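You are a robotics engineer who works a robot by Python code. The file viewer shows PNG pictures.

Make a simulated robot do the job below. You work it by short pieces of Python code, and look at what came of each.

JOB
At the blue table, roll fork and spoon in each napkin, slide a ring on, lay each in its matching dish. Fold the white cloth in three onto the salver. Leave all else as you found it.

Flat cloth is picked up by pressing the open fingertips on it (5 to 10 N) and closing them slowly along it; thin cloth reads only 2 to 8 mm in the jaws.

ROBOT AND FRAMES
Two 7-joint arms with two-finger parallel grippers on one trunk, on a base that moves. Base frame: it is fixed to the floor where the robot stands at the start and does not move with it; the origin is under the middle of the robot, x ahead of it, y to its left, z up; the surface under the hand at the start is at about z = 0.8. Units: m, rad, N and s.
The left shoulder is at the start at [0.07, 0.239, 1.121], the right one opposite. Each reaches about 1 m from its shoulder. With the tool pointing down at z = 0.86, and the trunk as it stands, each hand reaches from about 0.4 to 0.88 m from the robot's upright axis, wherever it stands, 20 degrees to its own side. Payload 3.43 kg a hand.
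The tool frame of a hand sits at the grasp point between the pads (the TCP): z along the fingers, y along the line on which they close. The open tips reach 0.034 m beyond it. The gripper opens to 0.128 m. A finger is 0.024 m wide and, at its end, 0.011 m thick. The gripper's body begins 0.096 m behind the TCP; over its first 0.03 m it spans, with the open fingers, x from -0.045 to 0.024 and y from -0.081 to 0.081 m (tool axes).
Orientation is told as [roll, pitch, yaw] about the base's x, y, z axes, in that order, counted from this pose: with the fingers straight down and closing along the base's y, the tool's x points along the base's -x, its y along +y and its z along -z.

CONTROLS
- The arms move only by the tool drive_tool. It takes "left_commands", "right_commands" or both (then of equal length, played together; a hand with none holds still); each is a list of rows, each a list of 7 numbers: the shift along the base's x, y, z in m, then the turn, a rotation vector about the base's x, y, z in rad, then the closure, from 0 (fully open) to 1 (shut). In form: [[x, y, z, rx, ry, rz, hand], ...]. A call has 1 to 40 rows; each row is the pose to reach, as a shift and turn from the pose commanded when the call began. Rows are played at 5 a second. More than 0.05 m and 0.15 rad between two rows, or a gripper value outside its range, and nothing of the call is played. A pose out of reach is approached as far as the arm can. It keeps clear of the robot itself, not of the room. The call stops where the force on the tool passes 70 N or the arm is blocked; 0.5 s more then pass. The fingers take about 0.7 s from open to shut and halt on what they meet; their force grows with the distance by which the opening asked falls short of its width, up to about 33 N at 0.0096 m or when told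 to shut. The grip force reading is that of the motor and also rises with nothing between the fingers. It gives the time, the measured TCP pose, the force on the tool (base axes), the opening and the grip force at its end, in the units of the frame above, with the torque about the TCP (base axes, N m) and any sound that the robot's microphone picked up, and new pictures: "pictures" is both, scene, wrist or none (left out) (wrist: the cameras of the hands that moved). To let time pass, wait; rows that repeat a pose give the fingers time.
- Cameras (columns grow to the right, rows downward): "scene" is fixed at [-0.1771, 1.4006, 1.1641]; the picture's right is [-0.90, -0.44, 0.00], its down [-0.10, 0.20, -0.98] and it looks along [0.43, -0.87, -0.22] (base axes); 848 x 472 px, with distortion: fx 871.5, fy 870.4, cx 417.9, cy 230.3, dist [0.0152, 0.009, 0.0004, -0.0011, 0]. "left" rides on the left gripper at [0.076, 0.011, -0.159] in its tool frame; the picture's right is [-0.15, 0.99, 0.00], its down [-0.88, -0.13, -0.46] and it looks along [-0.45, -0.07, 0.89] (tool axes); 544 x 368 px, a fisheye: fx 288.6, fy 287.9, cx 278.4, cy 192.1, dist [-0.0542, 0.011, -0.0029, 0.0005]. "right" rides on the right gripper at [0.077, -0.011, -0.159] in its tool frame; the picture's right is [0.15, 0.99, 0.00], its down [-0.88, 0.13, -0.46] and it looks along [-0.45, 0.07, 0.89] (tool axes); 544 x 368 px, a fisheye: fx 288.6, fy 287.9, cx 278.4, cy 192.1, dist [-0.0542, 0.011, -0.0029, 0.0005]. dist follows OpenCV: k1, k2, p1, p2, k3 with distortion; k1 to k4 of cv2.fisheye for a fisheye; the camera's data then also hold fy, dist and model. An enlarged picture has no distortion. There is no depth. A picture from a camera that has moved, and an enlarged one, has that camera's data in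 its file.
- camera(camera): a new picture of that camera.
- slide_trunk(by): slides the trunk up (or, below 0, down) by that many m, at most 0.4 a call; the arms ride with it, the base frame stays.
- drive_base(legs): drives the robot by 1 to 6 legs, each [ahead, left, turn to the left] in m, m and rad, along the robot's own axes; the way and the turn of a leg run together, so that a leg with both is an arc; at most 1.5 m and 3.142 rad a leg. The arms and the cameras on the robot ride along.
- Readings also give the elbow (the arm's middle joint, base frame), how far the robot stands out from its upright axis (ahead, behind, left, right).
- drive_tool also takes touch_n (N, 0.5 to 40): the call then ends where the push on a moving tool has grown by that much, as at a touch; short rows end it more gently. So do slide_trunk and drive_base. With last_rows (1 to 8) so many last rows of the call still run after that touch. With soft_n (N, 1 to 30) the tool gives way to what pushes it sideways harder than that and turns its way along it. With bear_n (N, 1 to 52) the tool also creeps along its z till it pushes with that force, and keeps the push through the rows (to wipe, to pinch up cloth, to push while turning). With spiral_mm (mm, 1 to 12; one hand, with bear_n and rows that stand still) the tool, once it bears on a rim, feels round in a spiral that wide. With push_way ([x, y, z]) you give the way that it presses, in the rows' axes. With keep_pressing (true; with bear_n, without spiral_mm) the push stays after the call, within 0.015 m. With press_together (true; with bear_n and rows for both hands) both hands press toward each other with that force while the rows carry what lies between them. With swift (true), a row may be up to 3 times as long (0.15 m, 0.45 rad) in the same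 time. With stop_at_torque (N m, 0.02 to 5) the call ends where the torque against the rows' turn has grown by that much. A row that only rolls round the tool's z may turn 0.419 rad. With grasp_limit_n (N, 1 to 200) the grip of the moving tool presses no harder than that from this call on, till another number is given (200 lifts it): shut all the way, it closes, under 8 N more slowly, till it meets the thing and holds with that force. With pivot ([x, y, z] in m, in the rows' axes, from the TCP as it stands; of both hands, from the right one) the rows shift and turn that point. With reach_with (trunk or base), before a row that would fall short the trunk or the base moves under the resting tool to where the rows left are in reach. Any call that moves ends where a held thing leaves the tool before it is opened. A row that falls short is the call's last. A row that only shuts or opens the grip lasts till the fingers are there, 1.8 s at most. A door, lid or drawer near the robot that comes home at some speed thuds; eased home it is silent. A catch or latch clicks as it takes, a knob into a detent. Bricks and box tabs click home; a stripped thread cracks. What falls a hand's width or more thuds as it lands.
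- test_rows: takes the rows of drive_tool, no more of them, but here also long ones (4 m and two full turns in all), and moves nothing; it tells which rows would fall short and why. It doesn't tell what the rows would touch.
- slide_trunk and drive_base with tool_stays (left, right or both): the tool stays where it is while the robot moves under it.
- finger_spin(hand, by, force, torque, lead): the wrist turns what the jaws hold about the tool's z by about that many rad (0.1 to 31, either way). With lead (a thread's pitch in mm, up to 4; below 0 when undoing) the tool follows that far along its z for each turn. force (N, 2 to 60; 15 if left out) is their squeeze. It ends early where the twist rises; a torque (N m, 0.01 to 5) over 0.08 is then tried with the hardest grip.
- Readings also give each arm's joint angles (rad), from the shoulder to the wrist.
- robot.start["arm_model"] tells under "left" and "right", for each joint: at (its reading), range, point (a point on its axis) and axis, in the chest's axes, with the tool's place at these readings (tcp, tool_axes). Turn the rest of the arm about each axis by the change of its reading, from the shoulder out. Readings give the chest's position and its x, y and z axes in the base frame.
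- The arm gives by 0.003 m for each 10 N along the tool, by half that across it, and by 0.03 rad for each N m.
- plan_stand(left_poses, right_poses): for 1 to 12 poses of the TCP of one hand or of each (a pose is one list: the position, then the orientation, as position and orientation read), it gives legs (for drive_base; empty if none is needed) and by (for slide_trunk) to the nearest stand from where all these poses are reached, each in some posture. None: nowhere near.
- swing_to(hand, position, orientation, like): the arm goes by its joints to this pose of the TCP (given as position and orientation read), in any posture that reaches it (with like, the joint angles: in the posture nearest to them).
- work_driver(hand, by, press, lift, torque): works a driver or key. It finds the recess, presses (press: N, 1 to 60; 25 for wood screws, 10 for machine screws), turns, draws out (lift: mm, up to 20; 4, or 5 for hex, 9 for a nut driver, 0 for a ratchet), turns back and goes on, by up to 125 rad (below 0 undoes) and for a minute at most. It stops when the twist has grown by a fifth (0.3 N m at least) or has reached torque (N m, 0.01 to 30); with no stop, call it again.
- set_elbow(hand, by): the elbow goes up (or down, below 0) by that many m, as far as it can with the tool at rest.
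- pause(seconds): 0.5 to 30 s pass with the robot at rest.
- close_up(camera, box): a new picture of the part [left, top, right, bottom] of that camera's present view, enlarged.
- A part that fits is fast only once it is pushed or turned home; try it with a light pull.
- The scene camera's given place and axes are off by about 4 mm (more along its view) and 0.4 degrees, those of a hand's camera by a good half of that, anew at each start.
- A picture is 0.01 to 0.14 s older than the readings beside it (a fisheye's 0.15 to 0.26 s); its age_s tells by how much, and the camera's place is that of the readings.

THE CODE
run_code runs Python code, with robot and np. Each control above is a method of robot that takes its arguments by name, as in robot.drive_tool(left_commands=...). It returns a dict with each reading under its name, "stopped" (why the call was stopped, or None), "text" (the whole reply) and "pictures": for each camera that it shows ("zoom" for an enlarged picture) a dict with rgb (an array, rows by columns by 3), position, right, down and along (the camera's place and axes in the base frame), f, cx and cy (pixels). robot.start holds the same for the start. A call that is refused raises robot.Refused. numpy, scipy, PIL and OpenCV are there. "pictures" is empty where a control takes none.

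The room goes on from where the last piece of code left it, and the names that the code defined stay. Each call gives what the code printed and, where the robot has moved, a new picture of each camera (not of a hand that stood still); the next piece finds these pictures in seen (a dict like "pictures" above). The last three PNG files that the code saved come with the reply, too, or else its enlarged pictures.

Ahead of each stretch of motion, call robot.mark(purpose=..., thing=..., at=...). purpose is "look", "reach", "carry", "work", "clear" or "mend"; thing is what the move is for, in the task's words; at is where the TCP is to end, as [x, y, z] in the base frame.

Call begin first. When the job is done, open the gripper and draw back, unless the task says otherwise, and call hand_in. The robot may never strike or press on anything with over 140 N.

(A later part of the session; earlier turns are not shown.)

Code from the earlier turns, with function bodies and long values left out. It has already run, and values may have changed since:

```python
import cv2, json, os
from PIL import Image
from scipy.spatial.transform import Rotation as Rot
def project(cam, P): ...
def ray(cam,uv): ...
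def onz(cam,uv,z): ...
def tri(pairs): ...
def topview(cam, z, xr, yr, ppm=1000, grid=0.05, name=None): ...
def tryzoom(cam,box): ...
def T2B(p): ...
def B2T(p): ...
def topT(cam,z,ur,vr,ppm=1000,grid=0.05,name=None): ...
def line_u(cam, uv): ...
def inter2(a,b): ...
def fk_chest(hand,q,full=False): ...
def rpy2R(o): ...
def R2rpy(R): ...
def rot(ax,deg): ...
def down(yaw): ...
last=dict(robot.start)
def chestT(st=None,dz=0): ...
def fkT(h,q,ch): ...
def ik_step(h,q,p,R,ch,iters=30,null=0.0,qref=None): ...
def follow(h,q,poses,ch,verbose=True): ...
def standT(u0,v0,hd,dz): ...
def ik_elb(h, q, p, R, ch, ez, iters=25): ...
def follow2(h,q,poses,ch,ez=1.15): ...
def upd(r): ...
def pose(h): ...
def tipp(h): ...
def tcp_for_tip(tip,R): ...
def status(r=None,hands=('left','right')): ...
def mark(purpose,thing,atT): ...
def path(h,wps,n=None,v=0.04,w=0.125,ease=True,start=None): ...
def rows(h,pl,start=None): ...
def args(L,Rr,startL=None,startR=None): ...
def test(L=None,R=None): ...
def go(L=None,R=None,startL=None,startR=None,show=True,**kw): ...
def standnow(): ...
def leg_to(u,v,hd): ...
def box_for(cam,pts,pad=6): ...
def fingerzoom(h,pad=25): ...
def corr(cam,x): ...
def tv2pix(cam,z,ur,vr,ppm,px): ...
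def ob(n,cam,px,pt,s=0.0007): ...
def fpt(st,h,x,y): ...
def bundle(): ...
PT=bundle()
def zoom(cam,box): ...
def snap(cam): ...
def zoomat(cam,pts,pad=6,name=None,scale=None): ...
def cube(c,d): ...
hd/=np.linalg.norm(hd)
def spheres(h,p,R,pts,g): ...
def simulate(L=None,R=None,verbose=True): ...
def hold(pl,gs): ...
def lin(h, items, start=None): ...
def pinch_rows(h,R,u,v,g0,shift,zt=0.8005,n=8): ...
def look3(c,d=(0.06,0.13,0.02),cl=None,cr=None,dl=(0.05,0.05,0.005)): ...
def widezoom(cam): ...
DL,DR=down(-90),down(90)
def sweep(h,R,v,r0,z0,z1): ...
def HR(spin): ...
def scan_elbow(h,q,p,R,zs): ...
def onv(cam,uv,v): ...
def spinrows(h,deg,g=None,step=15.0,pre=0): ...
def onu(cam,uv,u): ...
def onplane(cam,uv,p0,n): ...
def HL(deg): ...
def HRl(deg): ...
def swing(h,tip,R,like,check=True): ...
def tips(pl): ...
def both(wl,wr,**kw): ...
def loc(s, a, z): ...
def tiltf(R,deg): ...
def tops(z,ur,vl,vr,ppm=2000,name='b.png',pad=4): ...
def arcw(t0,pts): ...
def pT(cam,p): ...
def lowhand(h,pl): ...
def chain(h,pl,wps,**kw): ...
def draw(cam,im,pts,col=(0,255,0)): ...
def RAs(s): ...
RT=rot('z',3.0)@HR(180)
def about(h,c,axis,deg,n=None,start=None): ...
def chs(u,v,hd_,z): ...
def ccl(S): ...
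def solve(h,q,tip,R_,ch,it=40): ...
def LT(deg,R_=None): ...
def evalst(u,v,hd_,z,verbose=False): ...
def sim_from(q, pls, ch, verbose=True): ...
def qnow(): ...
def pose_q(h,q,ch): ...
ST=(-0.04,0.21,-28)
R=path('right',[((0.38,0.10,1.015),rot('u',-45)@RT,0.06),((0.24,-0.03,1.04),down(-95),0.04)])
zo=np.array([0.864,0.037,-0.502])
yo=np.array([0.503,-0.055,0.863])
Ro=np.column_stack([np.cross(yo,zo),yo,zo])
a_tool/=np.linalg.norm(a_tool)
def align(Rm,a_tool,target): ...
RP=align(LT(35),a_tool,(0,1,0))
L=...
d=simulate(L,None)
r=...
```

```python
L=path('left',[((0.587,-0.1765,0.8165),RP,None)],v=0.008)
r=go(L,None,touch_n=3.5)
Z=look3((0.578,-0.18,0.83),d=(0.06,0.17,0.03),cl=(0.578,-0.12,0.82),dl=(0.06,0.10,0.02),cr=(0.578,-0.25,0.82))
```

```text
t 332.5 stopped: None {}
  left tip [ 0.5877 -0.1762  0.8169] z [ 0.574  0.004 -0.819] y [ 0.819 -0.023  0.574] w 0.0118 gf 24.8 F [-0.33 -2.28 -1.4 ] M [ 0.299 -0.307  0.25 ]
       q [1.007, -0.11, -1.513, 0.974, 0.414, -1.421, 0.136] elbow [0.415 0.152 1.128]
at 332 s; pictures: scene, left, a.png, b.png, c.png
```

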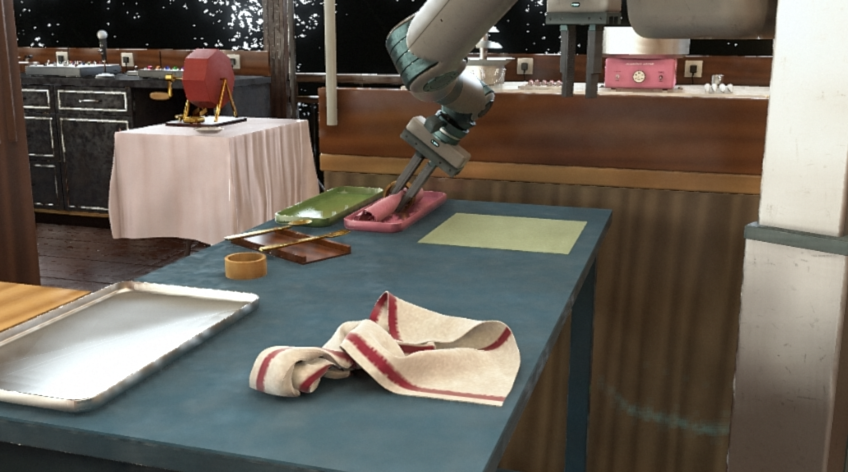

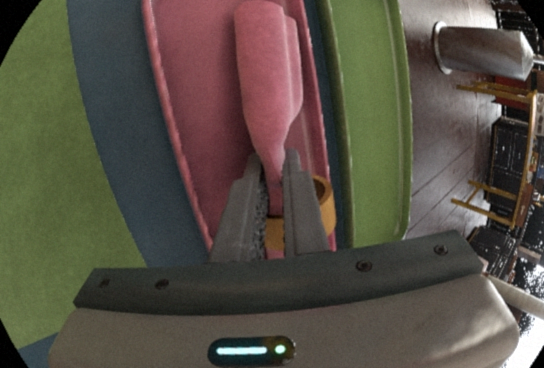

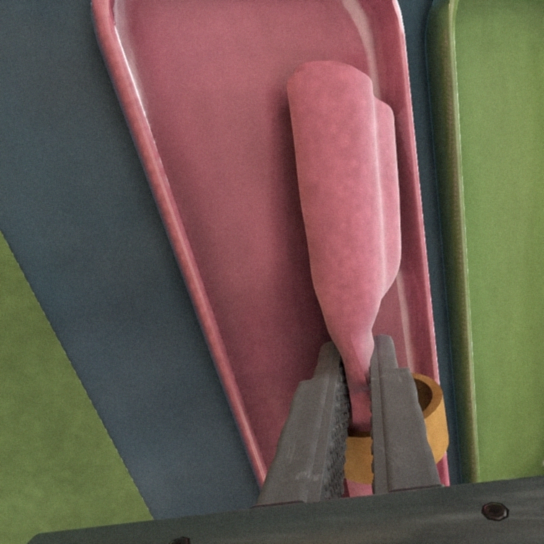

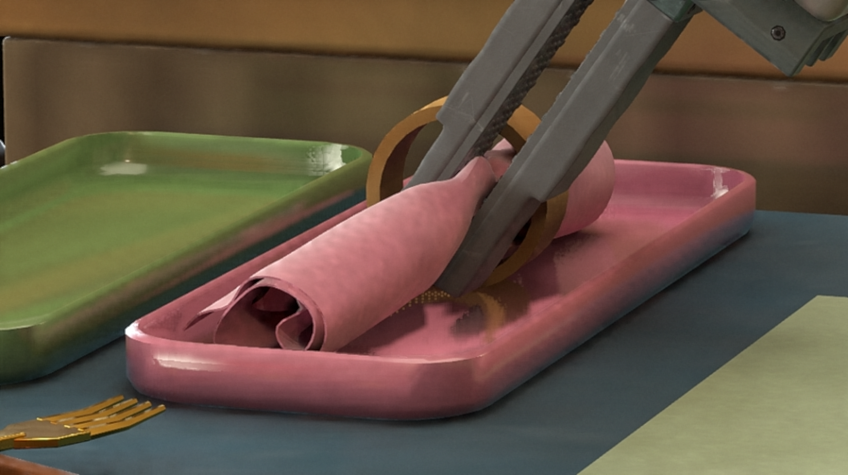

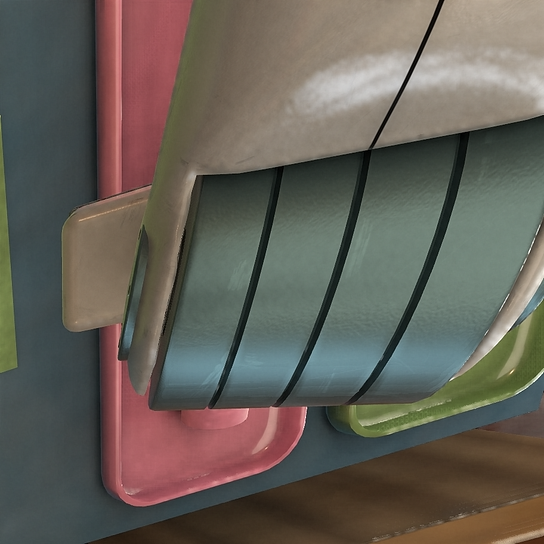

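```python
t0_=np.array([0.587,-0.1765,0.8165]); y_=RP[:,1]; z_=RP[:,2]
L=lin('left',[(t0_+0.002*y_,RP,0.019),(t0_+0.004*y_-0.001*z_,None,0.026),(t0_+0.006*y_-0.004*z_,None,0.034),(t0_+0.006*y_-0.010*z_,None,0.038)])
L=chain('left',L,[(t0_+0.004*y_-0.04*z_,RP,0.04),(t0_+np.array([-0.02,0.02,0.09]),LT(25),0.04)],v=0.022)
r=test(L,None)
if 'every row' in r['text']:
    mark('clear','pink napkin roll',tips(L)[-1]+[0,0,0.03])
    r=go(L,None)
    Z=look3((0.578,-0.18,0.83),d=(0.06,0.17,0.03),cl=(0.578,-0.14,0.82),dl=(0.06,0.13,0.02),cr=(0.578,-0.25,0.82))
Q=qnow()
for z in (1.35,1.40,1.44):
    ch=chs(*standnow(),z)
    for h,yaws in (('left',(-30,63,-20,-90)),('right',(-117,-117,-200,-270))):
        for nm,tip in (('fork',(0.64,0.141,0.813)),('spoon',(0.728,0.096,0.813))):
            q=Q[h]; o=[]
            for yw,tp in zip(yaws,[np.array(tip)+[0,0,0.08],tip,(0.5,0.02,0.9),(0.39,-0.12,0.81)]):
                q,e,S,pts=solve(h,q,tp,down(yw),ch); o.append((round(e,3),round(q[6],2)))
            print(z,h,nm,[(float(a),float(b)) for a,b in o])
```

```text
TEST 10 0 every row is in reach
t 335.0 stopped: None {}
  left tip [ 0.5668 -0.1562  0.907 ] z [ 0.42   0.003 -0.908] y [0.908 0.002 0.42 ] w 0.0411 gf 0.0 F [-0.2  -1.39 -1.  ] M [ 0.199 -0.161  0.1  ]
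       q [1.096, 0.007, -1.372, 1.267, 0.628, -1.644, 0.099] elbow [0.462 0.185 1.162]
1.35 left fork [(0.0, 0.72), (0.0, 2.19), (0.0, 1.35), (0.0, 0.27)]
1.35 left spoon [(0.0, 0.47), (0.0, 1.94), (0.0, 1.32), (0.0, 0.25)]
1.35 right fork [(0.129, -0.63), (0.135, -0.65), (0.0, 1.24), (0.0, 2.31)]
1.35 right spoon [(0.208, -0.75), (0.232, -0.85), (1.254, -3.0), (0.767, -3.0)]
1.4 left fork [(0.0, 0.66), (0.0, 2.08), (0.0, 1.26), (0.0, 0.19)]
1.4 left spoon [(0.0, 0.41), (0.0, 1.86), (0.0, 1.24), (0.0, 0.17)]
1.4 right fork [(0.143, -0.65), (0.244, -0.77), (1.212, -3.0), (0.223, -3.0)]
1.4 right spoon [(0.21, -0.74), (0.229, -0.84), (1.196, -3.0), (0.223, -3.0)]
1.44 left fork [(0.0, 0.62), (0.0, 2.02), (0.0, 1.19), (0.0, 0.12)]
1.44 left spoon [(0.0, 0.37), (0.0, 1.79), (0.0, 1.17), (0.0, 0.11)]
1.44 right fork [(0.269, -0.79), (0.213, -0.67), (0.0, 1.14), (0.0, 2.2)]
1.44 right spoon [(0.238, -0.77), (0.264, -0.87), (1.217, -3.0), (0.237, -3.0)]
at 335 s; pictures: scene, left, a.png, b.png, c.png
```

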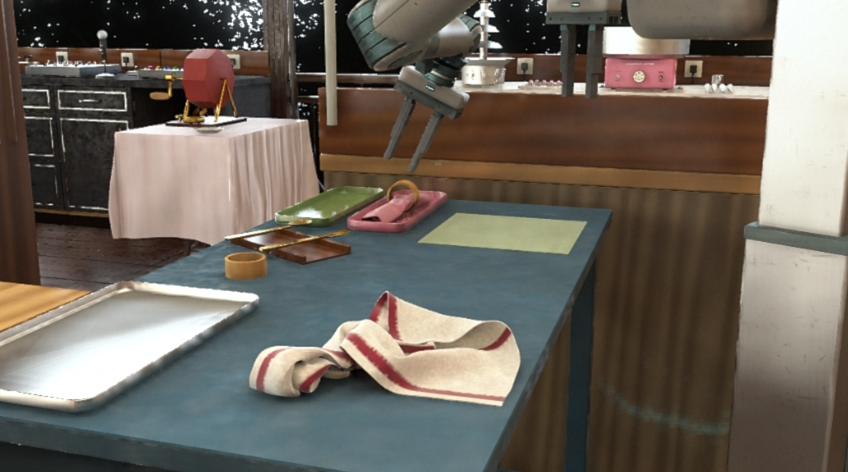

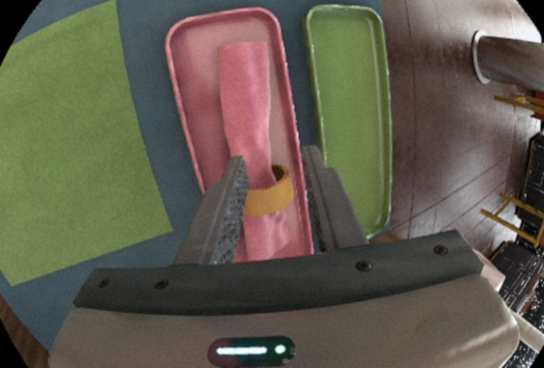

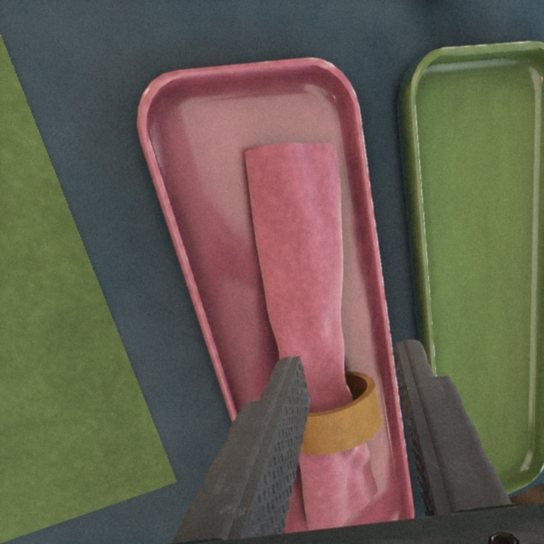

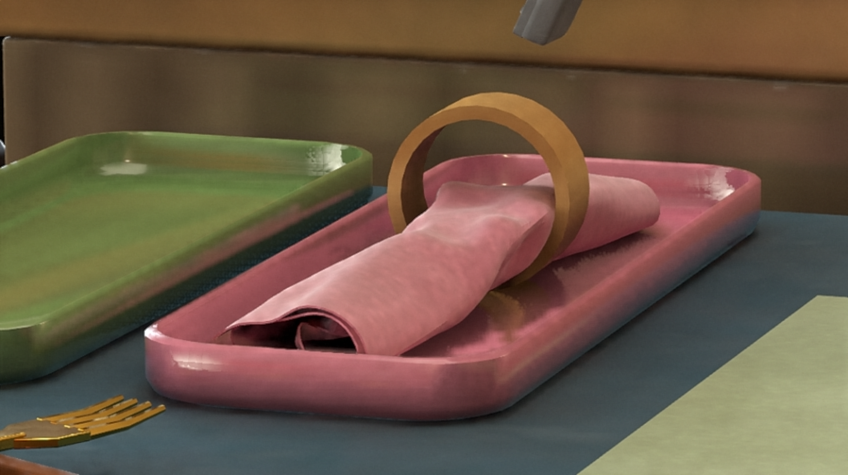

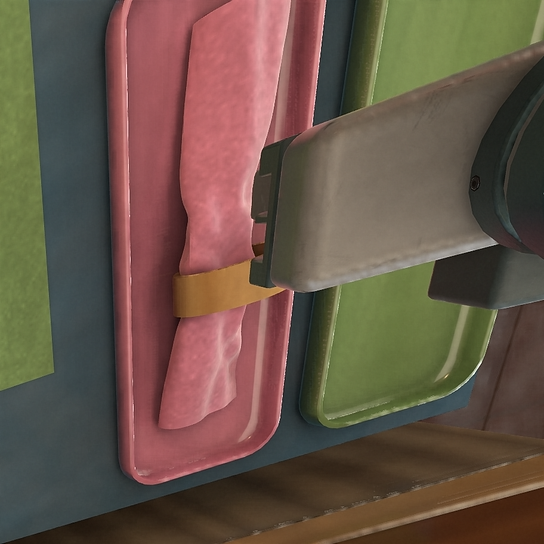

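```python
gf_=PT['fork2_end']-0.075*hd; gs_=PT['spoon2_end']-0.075*hd; print(gf_,gs_)
RF=down(63)
L=path('left',[((0.60,-0.04,0.925),down(-25),0.036),((gf_[0],gf_[1],0.855),RF,0.033)],w=0.135)
r=test(L,None); d=simulate(L,None)
if 'every row' in r['text'] and min(d)>0.04:
    mark('reach','fork',(gf_[0],gf_[1],0.847))
    r=go(L,None)
    zz=zoomat('left',[(u,v,0.818) for u in (0.58,0.78) for v in (0.03,0.22)],pad=2)
    im=topT(zz,0.819,(0.57,0.79),(0.0,0.24),2500,grid=0.02)
    for p in (gf_,gs_,PT['fork2_end'],PT['spoon2_end']):
        cv2.circle(im,(int((0.24-p[1])*2500),int((0.79-p[0])*2500)),3,(255,0,0),1)
    Image.fromarray(im).save('a.png')
```

```text
[0.6398 0.1407 0.8187] [0.7283 0.0955 0.8188]
TEST 22 0 every row is in reach
arm-arm min 0.112 at row 0, end 0.355; counter 0.141; lowest link z {'left': np.float64(0.969), 'right': np.float64(1.153)}
   left [ 0.85  0.6  -1.    1.51  0.99 -1.63  2.3 ] elbow [0.49 0.45 1.12]
   right [ 1.41  0.92 -1.51  2.35 -1.69  1.59 -0.15] elbow [ 0.01 -0.45  1.31]
t 340.6 stopped: None {}
  left tip [0.6396 0.1411 0.8545] z [ 0.001  0.002 -1.   ] y [-0.888  0.459  0.   ] w 0.0352 gf 0.0 F [-0.62  0.6   0.3 ] M [-0.099 -0.127 -0.01 ]
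       q [0.702, 0.49, -0.702, 1.525, 0.785, -1.799, 2.175] elbow [0.459 0.426 1.072]
at 341 s; pictures: scene, left, a.png
```

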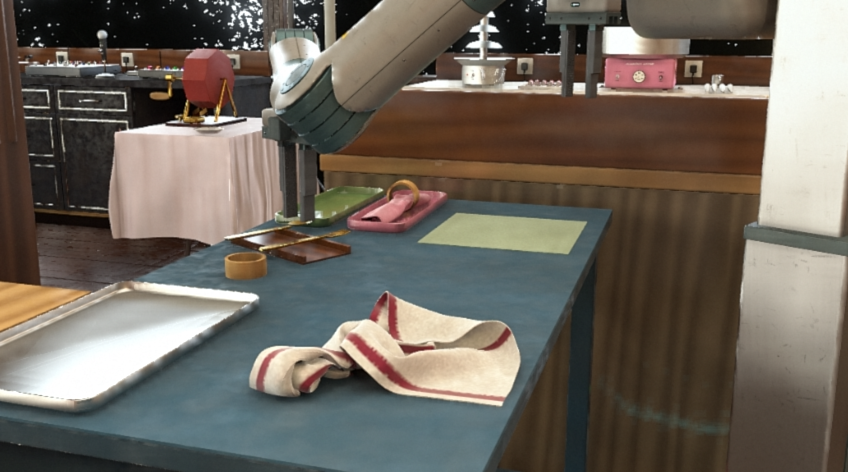

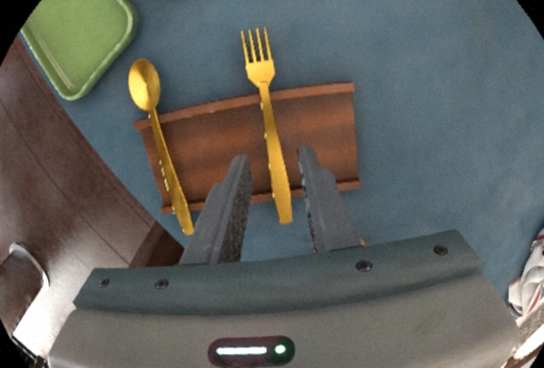

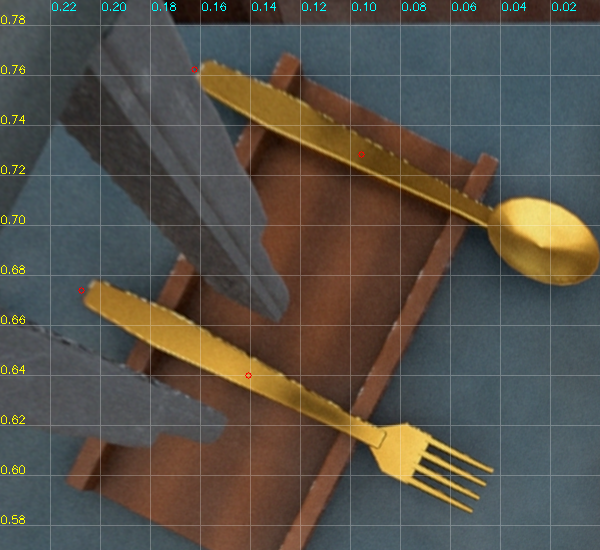

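```python
g=gf_-0.001*hd
L=path('left',[((g[0],g[1],0.813),RF,0.031)],v=0.015)
L=hold(L,[0.022,0.0,0.0,0.0])
r=go(L,None,grasp_limit_n=25)
UG=0.391; VG=-0.122
L=path('left',[((g[0]-0.002,g[1]-0.002,0.84),RF,None,2.5),((0.54,0.04,0.885),down(-10),None),((UG+0.004,VG+0.006,0.845),down(-86),None),((UG,VG,0.812),DL,None,3)],w=0.125)
r=test(L,None); d=simulate(L,None)
```

```text
t 343.4 stopped: None {}
  left tip [0.6389 0.1397 0.8131] z [ 0.002 -0.001 -1.   ] y [-0.891  0.453 -0.002] w 0.0122 gf 23.7 F [-0.84 -0.18  2.3 ] M [0.044 0.024 0.01 ]
       q [0.67, 0.475, -0.73, 1.45, 0.757, -1.705, 2.155] elbow [0.45  0.424 1.062]
TEST 28 0 every row is in reach
arm-arm min 0.069 at row 23, end 0.078; counter 0.142; lowest link z {'left': np.float64(0.926), 'right': np.float64(1.154)}
   left [ 1.05  0.05 -1.58  1.39  1.06 -1.45  0.29] elbow [0.46 0.2  1.14]
   right [ 1.43  0.92 -1.55  2.35 -1.69  1.57 -0.15] elbow [ 0.01 -0.45  1.31]
at 343 s; pictures: scene, left
```

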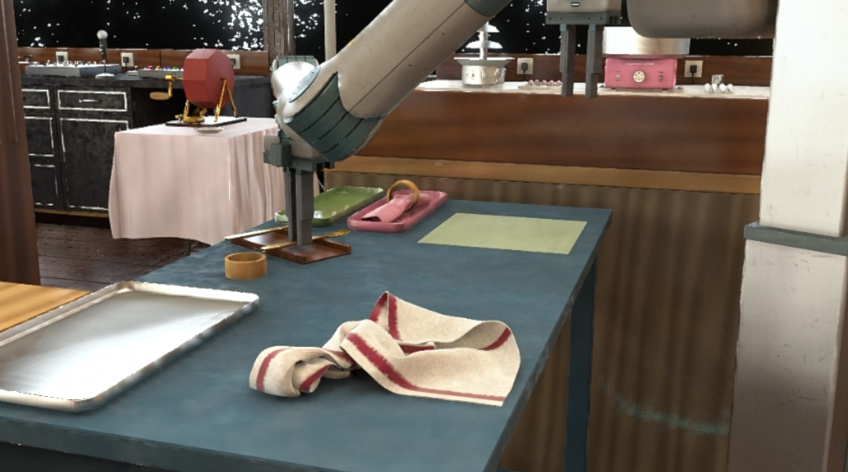

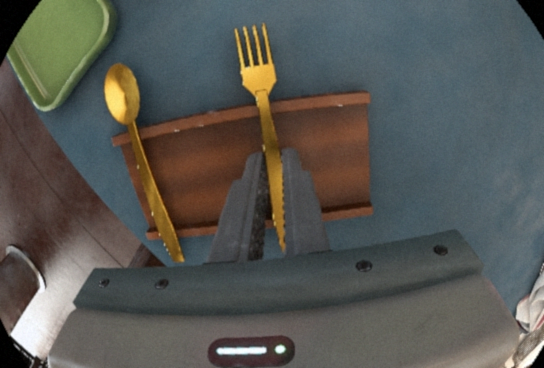

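```python
if 'every row' in r['text'] and min(d)>0.04:
    mark('carry','fork',(UG,VG,0.836))
    r=go(L,None)
    L=path('left',[((UG,VG,0.8022),DL,None)],v=0.004)
    r=go(L,None,touch_n=3)
    zz=zoomat('left',[(u,v,0.805) for u in (0.30,0.49) for v in (-0.16,0.04)],pad=2)
    Image.fromarray(topT(zz,0.804,(0.30,0.49),(-0.16,0.04),2500,grid=0.02)).save('a.png')
    z=zoomat('scene',cube((UG,-0.11,0.81),(0.05,0.13,0.01)),name='b.png')
```

```text
t 349.7 stopped: None {}
  left tip [ 0.3915 -0.1224  0.8116] z [ 0.003  0.    -1.   ] y [1.    0.004 0.003] w 0.0122 gf 24.5 F [-0.34  0.45 -0.6 ] M [-0.082 -0.079  0.   ]
       q [0.941, 0.044, -1.417, 1.407, 0.925, -1.571, 0.232] elbow [0.439 0.215 1.103]
t 351.0 stopped: None {}
  left tip [ 0.391  -0.1226  0.8018] z [ 0.002  0.002 -1.   ] y [ 1.    -0.005  0.002] w 0.0122 gf 24.3 F [-0.49  0.78 -0.3 ] M [-0.157 -0.108  0.   ]
       q [0.93, 0.038, -1.424, 1.386, 0.916, -1.553, 0.216] elbow [0.436 0.214 1.1  ]
at 351 s; pictures: scene, left, a.png, b.png
```

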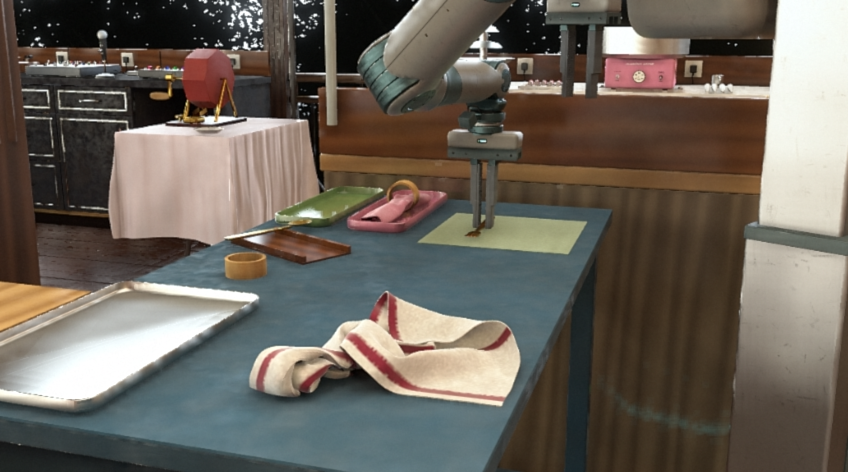

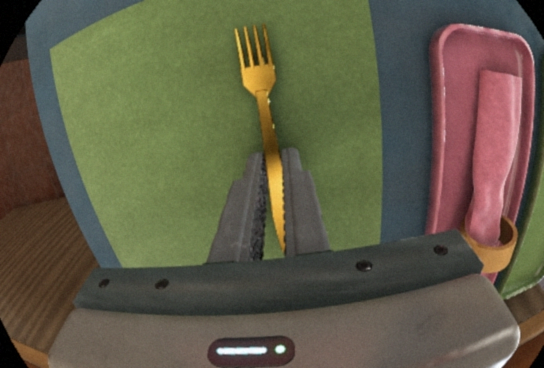

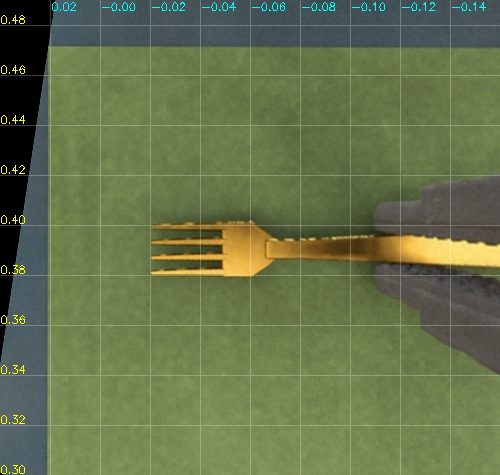

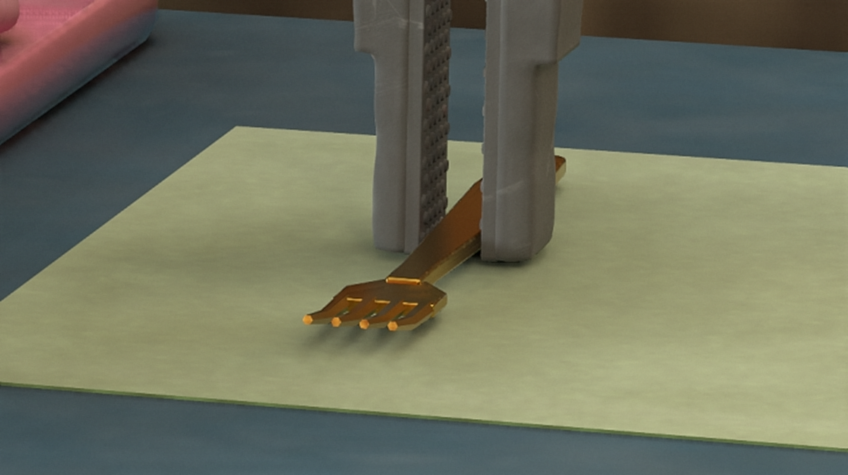

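```python
g=gs_-0.0015*hd+np.array([0.0005,-0.0005,0])
La=lin('left',[((UG,VG,0.8018),DL,0.018),(None,None,0.028),((UG,VG,0.808),None,0.031)])
L=chain('left',La,[((UG+0.004,VG+0.006,0.84),down(-86),0.033),((0.57,0.02,0.885),down(-5),0.033),((g[0]-0.002,g[1]-0.001,0.845),down(61),0.033),((g[0],g[1],0.8137),RF,0.031,3)],w=0.135)
r=test(L,None); d=simulate(L,None)
if 'every row' in r['text'] and min(d)>0.04:
    mark('reach','spoon',(g[0],g[1],0.848))
    r=go(L,None)
    zz=zoomat('left',cube(tipp('left'),(0.06,0.08,0.005)),name='a.png')
```

```text
TEST 28 0 every row is in reach
arm-arm min 0.072 at row 4, end 0.355; counter 0.141; lowest link z {'left': np.float64(0.916), 'right': np.float64(1.153)}
   left [ 0.99  0.39 -1.06  0.93  0.99 -1.45  2.02] elbow [0.51 0.34 1.14]
   right [ 1.44  0.92 -1.55  2.35 -1.69  1.57 -0.15] elbow [ 0.01 -0.45  1.31]
t 357.1 stopped: None {}
  left tip [0.7281 0.094  0.8139] z [ 0.001  0.002 -1.   ] y [-0.893  0.45   0.   ] w 0.0311 gf 0.1 F [-0.76  1.02  0.6 ] M [-0.184 -0.155 -0.01 ]
       q [0.885, 0.323, -0.761, 0.965, 0.744, -1.573, 1.955] elbow [0.486 0.335 1.109]
at 357 s; pictures: scene, left, a.png
```

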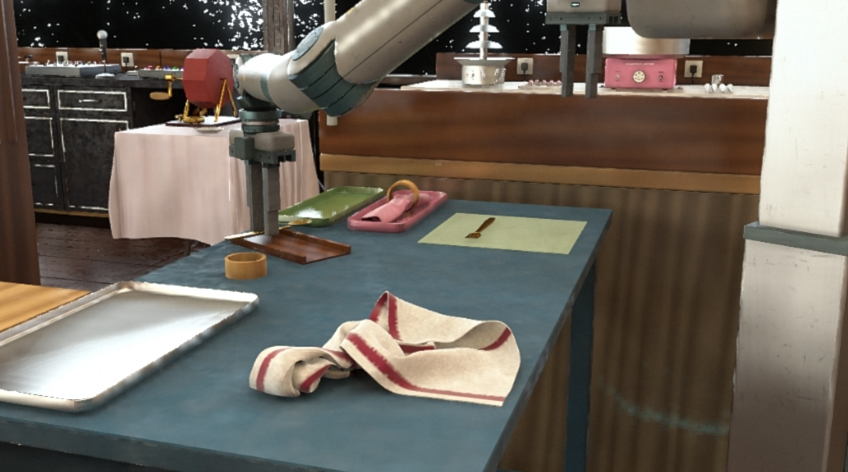

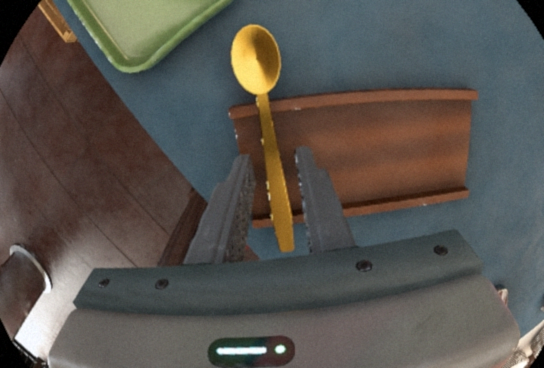

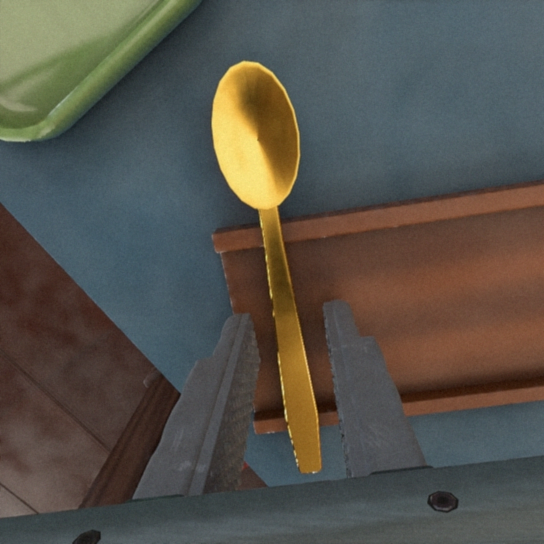

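```python
L=lin('left',[(None,None,0.022),(None,None,0.0),(None,None,0.0),(None,None,0.0)])
r=go(L,None)
if 0.009<last['left_gripper_width']<0.016:
    L=path('left',[((g[0]-0.002,g[1]-0.002,0.84),RF,None,2.5),((0.57,0.03,0.89),down(-10),None),((UG+0.004,VG+0.006,0.85),down(-86),None),((UG,VG,0.822),DL,None,3)],w=0.125)
    r=test(L,None); d=simulate(L,None)
    if 'every row' in r['text'] and min(d)>0.04:
        mark('carry','spoon',(UG,VG,0.841))
        r=go(L,None)
        zz=zoomat('left',[(u,v,0.81) for u in (0.35,0.43) for v in (-0.14,0.0)],pad=2,name='a.png')
        z=zoomat('scene',cube((UG,-0.11,0.815),(0.03,0.11,0.015)),name='b.png')
```

```text
t 358.7 stopped: None {}
  left tip [0.7284 0.0946 0.8139] z [-0.     0.004 -1.   ] y [-0.893  0.45   0.002] w 0.0122 gf 22.9 F [-0.62  0.6  -0.4 ] M [-0.101 -0.137  0.   ]
       q [0.887, 0.321, -0.761, 0.962, 0.744, -1.574, 1.953] elbow [0.486 0.334 1.11 ]
TEST 28 0 every row is in reach
arm-arm min 0.067 at row 24, end 0.073; counter 0.142; lowest link z {'left': np.float64(0.932), 'right': np.float64(1.154)}
   left [ 1.05  0.06 -1.56  1.42  1.06 -1.48  0.3 ] elbow [0.46 0.21 1.14]
   right [ 1.43  0.92 -1.55  2.36 -1.69  1.57 -0.15] elbow [ 0.01 -0.45  1.31]
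t 364.7 stopped: None {}
  left tip [ 0.3903 -0.1225  0.8223] z [-0.002 -0.002 -1.   ] y [ 1.    -0.001 -0.002] w 0.0122 gf 22.1 F [ 0.28 -0.14 -0.4 ] M [0.027 0.047 0.   ]
       q [0.951, 0.047, -1.412, 1.428, 0.939, -1.585, 0.239] elbow [0.442 0.215 1.108]
at 365 s; pictures: scene, left, a.png, b.png
```

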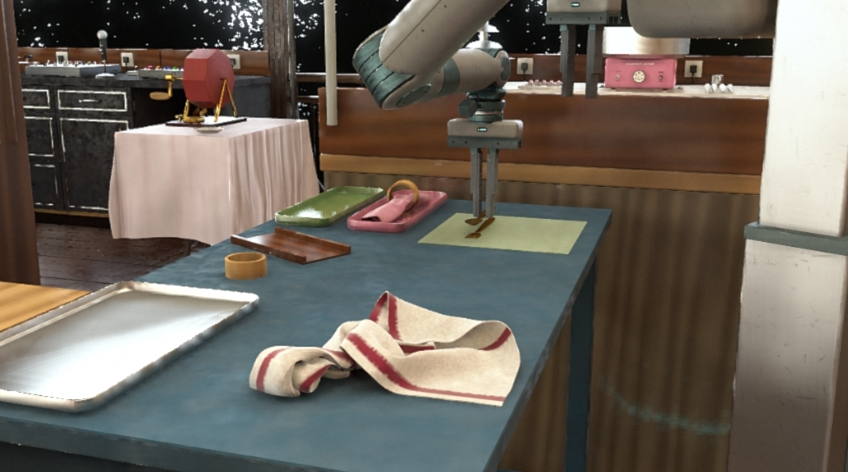

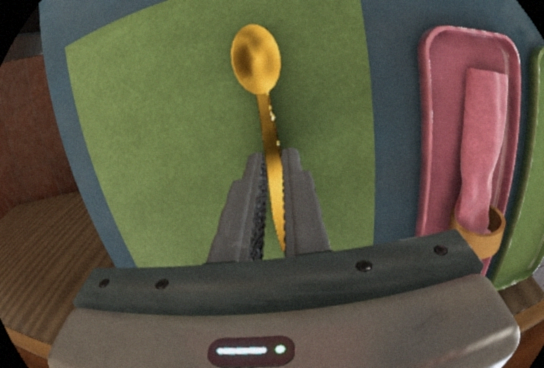

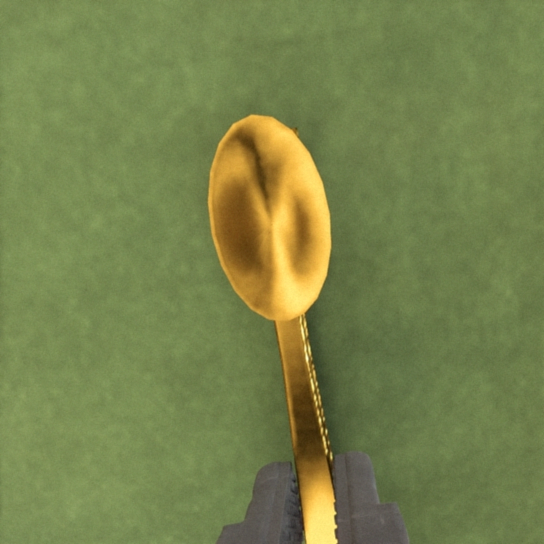

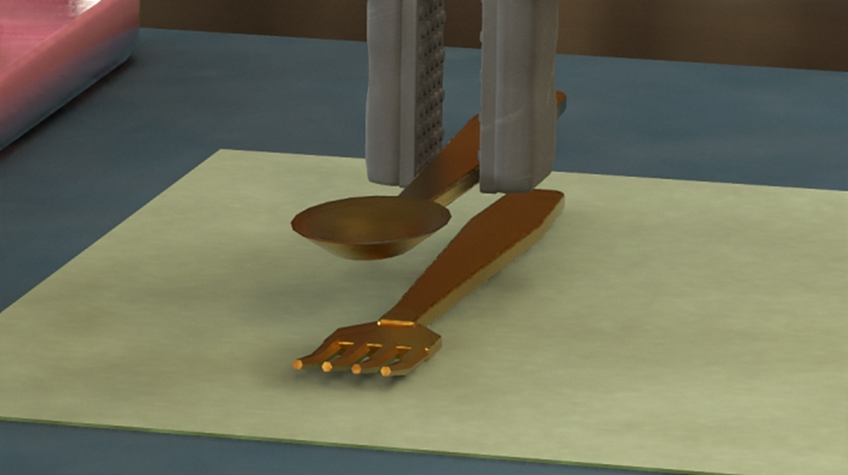

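```python
L=path('left',[((UG+0.0003,VG-0.0005,0.8072),DL,None)],v=0.004)
r=go(L,None,touch_n=3)
z=zoomat('scene',cube((UG,-0.11,0.81),(0.03,0.11,0.012)),name='b.png')
```

```text
t 366.3 stopped: None {}
  left tip [ 0.3914 -0.1227  0.8073] z [-0.005  0.009 -1.   ] y [ 1.    -0.001 -0.005] w 0.0122 gf 22.6 F [0.07 0.49 0.1 ] M [-0.102 -0.005  0.   ]
       q [0.937, 0.037, -1.421, 1.384, 0.932, -1.564, 0.216] elbow [0.436 0.213 1.104]
at 366 s; pictures: scene, left, b.png
```

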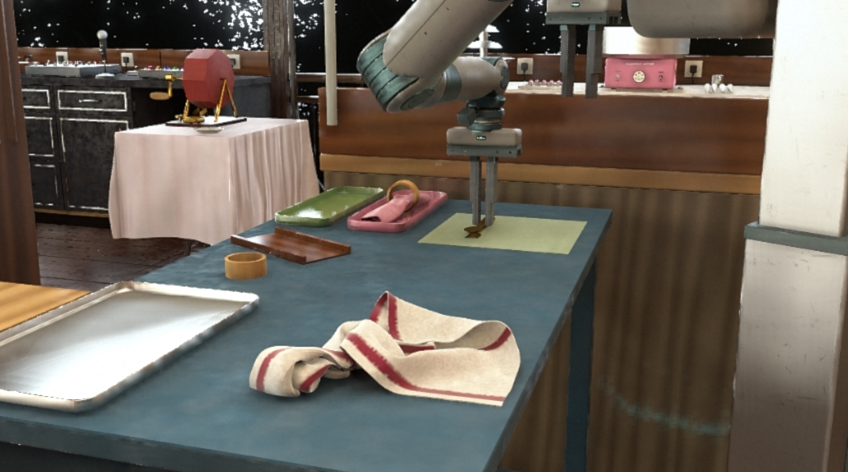

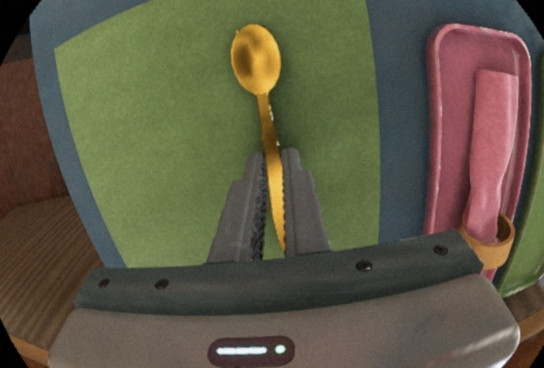

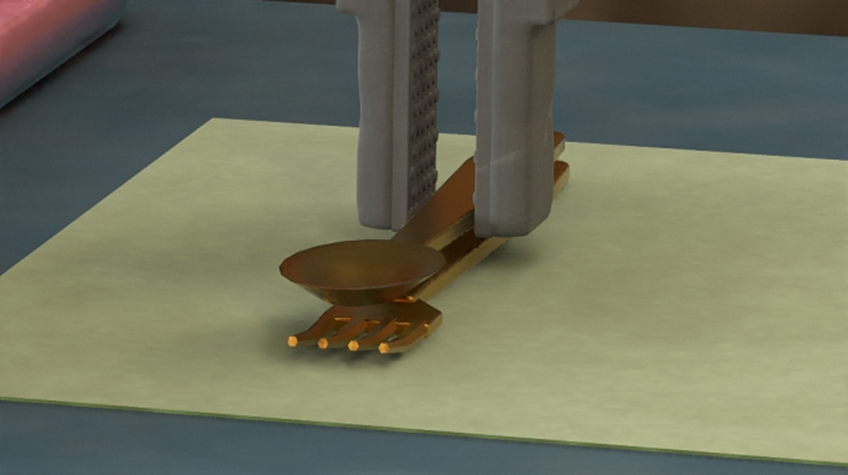

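```python
La=lin('left',[((UG+0.0003,VG-0.0005,0.8062),DL,0.0),((UG+0.0003,VG-0.0005,0.8055),DL,0.0),(None,None,0.016),(None,None,0.021),(None,None,0.028),((UG,VG,0.812),None,0.03),((UG,VG+0.001,0.83),None,0.03)])
r=test(La,None)
mark('clear','spoon',(UG,VG,0.95))
r=go(La,None)
z=zoomat('scene',cube((UG,-0.11,0.81),(0.03,0.11,0.012)),name='b.png')
zz=zoomat('left',[(u,v,0.805) for u in (0.34,0.49) for v in (-0.16,0.03)],pad=2)
Image.fromarray(topT(zz,0.804,(0.34,0.49),(-0.16,0.04),2500,grid=0.02)).save('a.png')
```

```text
TEST 7 0 every row is in reach
t 368.4 stopped: None {}
  left tip [ 0.3917 -0.1203  0.8295] z [-0.002 -0.003 -1.   ] y [ 1.    -0.001 -0.002] w 0.0285 gf 0.0 F [-0.01  0.61 -0.3 ] M [-0.103 -0.015 -0.02 ]
       q [0.955, 0.056, -1.401, 1.449, 0.941, -1.599, 0.243] elbow [0.444 0.218 1.11 ]
at 368 s; pictures: scene, left, b.png, a.png
```

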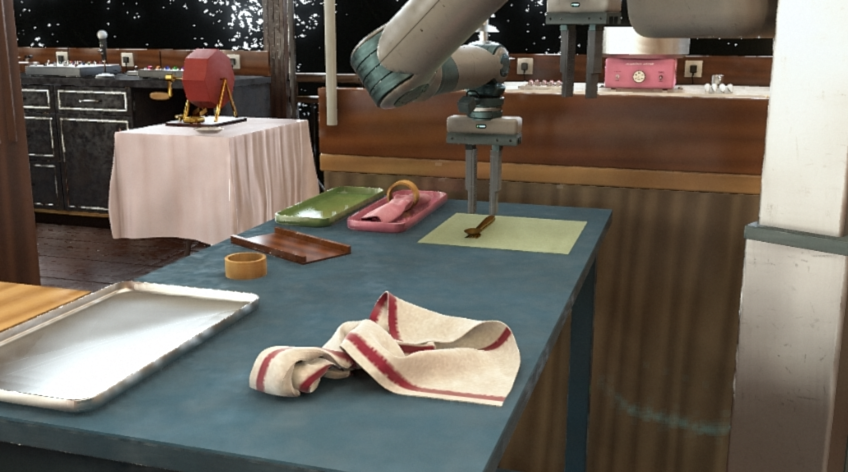

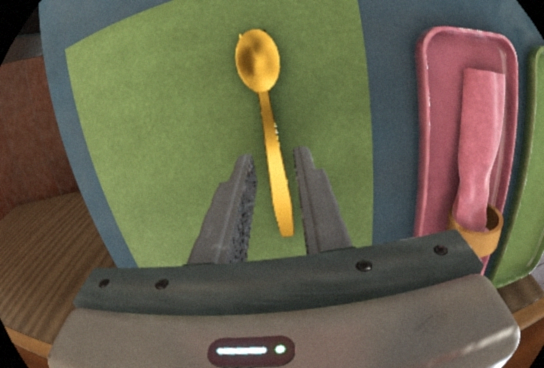

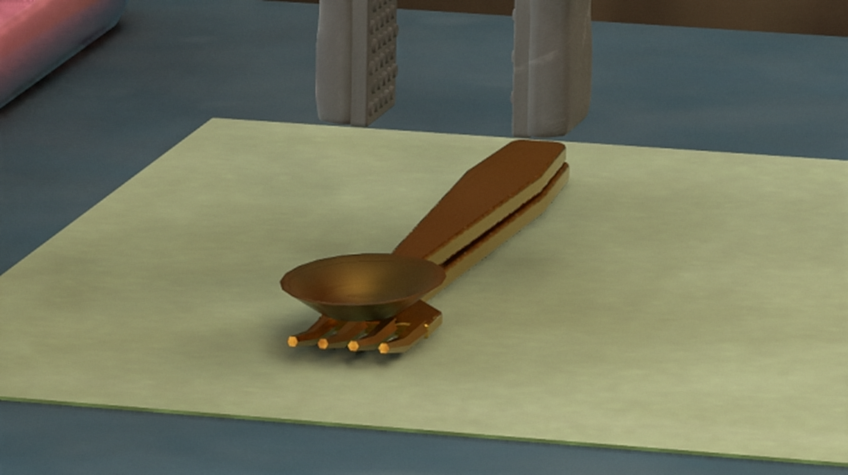

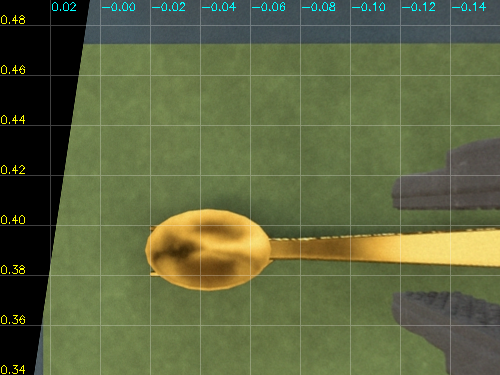

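```python
VL,VR=-0.012,-0.198
for dz in (0.08,0.10):
    ch=chestT(dz=dz); Q=qnow(); print('dz',dz)
    s={h:pose_q(h,Q[h],ch) for h in Q}
    for nm,wps in [('far',[(0.4555,0.85),(0.4555,0.801)]),('flap',[(0.42,0.84),(0.375,0.825)]),('near',[(0.30,0.86),(0.231,0.83),(0.231,0.801)]),('H',[(0.33,0.91),(0.49,0.83)])]:
        Lp=path('left',[((u,VL,z),DL,0.022) for u,z in wps],start=s['left'],n=12)
        Rp=path('right',[((u,VR,z),DL,0.022) for u,z in wps],start=s['right'],n=12)
        print(nm,end=' '); Q=sim_from(Q,{'left':Lp,'right':Rp},ch); s={'left':Lp[-1][:2],'right':Rp[-1][:2]}
```

```text
dz 0.08
far arms 0.028 counter R 0.095 L 0.210 {'left': np.float64(0.0), 'right': np.float64(0.0)}
    left [ 0.83  0.28 -1.44  1.41  0.88 -1.38  0.07] elbow [0.45 0.32 1.15]
    right [ 0.92  0.35 -1.43  1.19 -2.11  1.27 -1.17] elbow [ 0.15 -0.29  1.19]
flap arms 0.035 counter R 0.086 L 0.304 {'left': np.float64(0.0), 'right': np.float64(0.0)}
    left [ 0.82  0.27 -1.5   1.63  0.84 -1.48  0.29] elbow [0.45 0.31 1.15]
    right [ 0.92  0.54 -1.5   1.55 -2.14  1.31 -0.99] elbow [ 0.09 -0.35  1.2 ]
near arms 0.035 counter R 0.066 L 0.304 {'left': np.float64(0.0), 'right': np.float64(0.0)}
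    left [ 0.73  0.14 -1.68  1.74  0.71 -1.52  0.59] elbow [0.4  0.28 1.11]
    right [ 0.81  0.78 -1.61  1.88 -2.3   1.23 -0.81] elbow [-0.01 -0.39  1.2 ]
H arms 0.035 counter R 0.074 L 0.305 {'left': np.float64(0.0), 'right': np.float64(0.0)}
    left [ 0.95  0.31 -1.52  1.4   1.01 -1.34  0.06] elbow [0.48 0.31 1.19]
    right [ 1.02  0.3  -1.5   1.11 -2.01  1.26 -1.19] elbow [ 0.19 -0.29  1.22]
dz 0.1
far arms 0.028 counter R 0.103 L 0.212 {'left': np.float64(0.0), 'right': np.float64(0.0)}
    left [ 0.81  0.26 -1.44  1.36  0.86 -1.35  0.04] elbow [0.44 0.31 1.17]
    right [ 0.9   0.32 -1.43  1.12 -2.12  1.24 -1.2 ] elbow [ 0.15 -0.28  1.2 ]
flap arms 0.035 counter R 0.093 L 0.304 {'left': np.float64(0.0), 'right': np.float64(0.0)}
    left [ 0.79  0.26 -1.5   1.59  0.81 -1.45  0.26] elbow [0.44 0.31 1.16]
    right [ 0.89  0.52 -1.5   1.5  -2.15  1.27 -1.01] elbow [ 0.09 -0.34  1.21]
near arms 0.035 counter R 0.072 L 0.304 {'left': np.float64(0.0), 'right': np.float64(0.0)}
    left [ 0.68  0.14 -1.66  1.69  0.67 -1.5   0.54] elbow [0.39 0.28 1.12]
    right [ 0.79  0.76 -1.62  1.83 -2.31  1.19 -0.82] elbow [-0.01 -0.39  1.22]
H arms 0.035 counter R 0.080 L 0.305 {'left': np.float64(0.0), 'right': np.float64(0.0)}
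    left [ 0.91  0.29 -1.5   1.35  0.97 -1.33  0.03] elbow [0.47 0.31 1.2 ]
    right [ 1.    0.27 -1.51  1.05 -2.02  1.23 -1.22] elbow [ 0.19 -0.28  1.23]
at 368 s; pictures: none, as the robot has not moved
```

```python
mark('reach','green napkin',(0.4555,VL,0.835))
r=upd(robot.slide_trunk(by=0.095)); status(r); print(chestT()[1])
UP=0.4555
wl=[((0.435,-0.04,0.905),DL,0.024,5),((UP,VL,0.86),DL,0.022,5),((UP,VL,0.825),DL,0.022,4)]
wr=[((0.35,-0.205,1.0),down(-100),0.03),((UP-0.008,VR-0.002,0.865),DL,0.022),((UP,VR,0.825),DL,0.022,3)]
L,R=both(wl,wr)
r=test(L,R); d=simulate(L,R); print(np.round(d,3))
```

```text
t 370.0 stopped: None {}
  left tip [ 0.3908 -0.1205  0.924 ] z [-0.002 -0.003 -1.   ] y [ 1.    -0.001 -0.002] w 0.0285 gf 0.0 F [-0.44  0.47 -0.4 ] M [-0.084 -0.089 -0.02 ]
       q [0.962, 0.056, -1.414, 1.449, 0.949, -1.59, 0.248] elbow [0.446 0.217 1.207]
  right tip [ 0.234  -0.1989  1.1341] z [-0.001  0.003 -1.   ] y [ 0.888 -0.46  -0.002] w 0.0403 gf 0.1 F [ 0.47 -0.27  0.1 ] M [0.037 0.116 0.01 ]
       q [1.175, 0.899, -1.225, 2.367, -1.723, 1.763, -0.171] elbow [ 0.005 -0.44   1.347]
[-0.0346  0.2066  1.448 ]
TEST 16 16 every row is in reach
arm-arm min 0.035 at row 15, end 0.035; counter 0.107; lowest link z {'left': np.float64(0.939), 'right': np.float64(0.939)}
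   left [ 0.86  0.29 -1.46  1.44  0.9  -1.38  0.09] elbow [0.46 0.32 1.18]
   right [ 0.94  0.36 -1.44  1.21 -2.1   1.28 -1.16] elbow [ 0.15 -0.3   1.21]
[0.072 0.076 0.075 0.063 0.054 0.046 0.039 0.035 0.036 0.038 0.039 0.038 0.036 0.036 0.035 0.035]
at 370 s; pictures: scene, right, left
```

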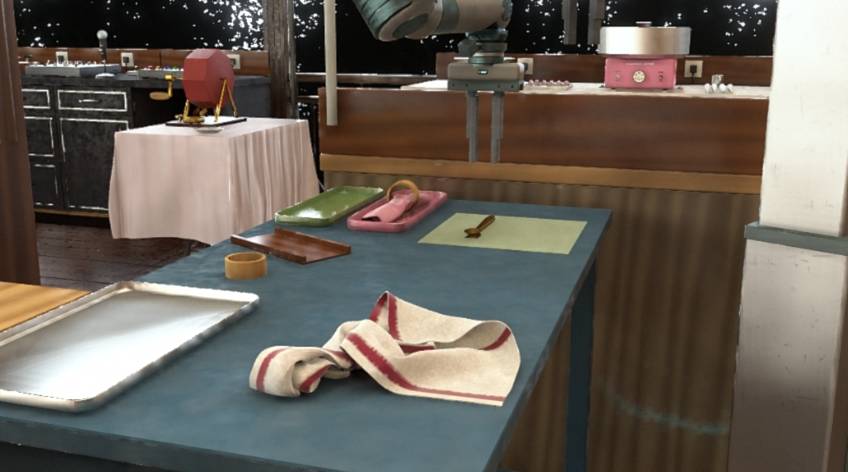

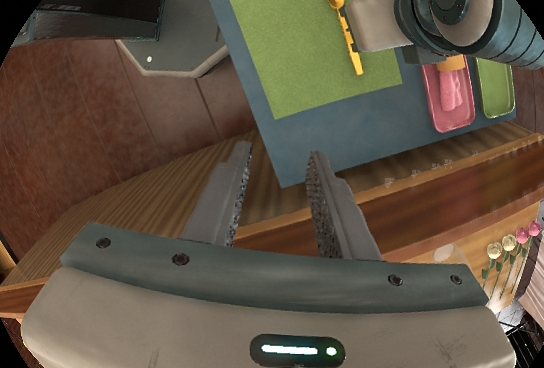

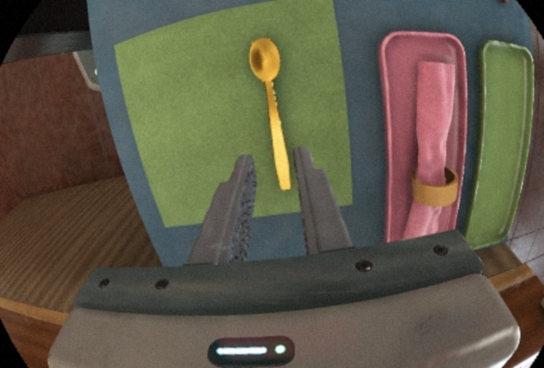

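```python
if 'every row' in r['text'] and min(d)>0.025:
    r=go(L,R)
    Zs=tops(0.801,(0.37,0.50),(-0.07,0.05),(-0.25,-0.13),ppm=3000,name='a.png')
```

```text
t 374.3 stopped: None {}
  left tip [ 0.4557 -0.0114  0.8258] z [ 0.007 -0.002 -1.   ] y [ 1.    -0.001  0.007] w 0.0226 gf 0.0 F [-0.49  0.78 -0.1 ] M [-0.138 -0.111 -0.01 ]
       q [0.84, 0.284, -1.435, 1.461, 0.871, -1.414, 0.098] elbow [0.456 0.321 1.171]
  right tip [ 0.4559 -0.1976  0.8251] z [-0.002 -0.    -1.   ] y [ 1.     0.001 -0.002] w 0.0233 gf 0.1 F [ 0.2  -0.03  0.3 ] M [0.    0.071 0.04 ]
       q [0.953, 0.37, -1.47, 1.236, -2.087, 1.269, -1.141] elbow [ 0.152 -0.301  1.213]
at 374 s; pictures: scene, right, left, a.png
```

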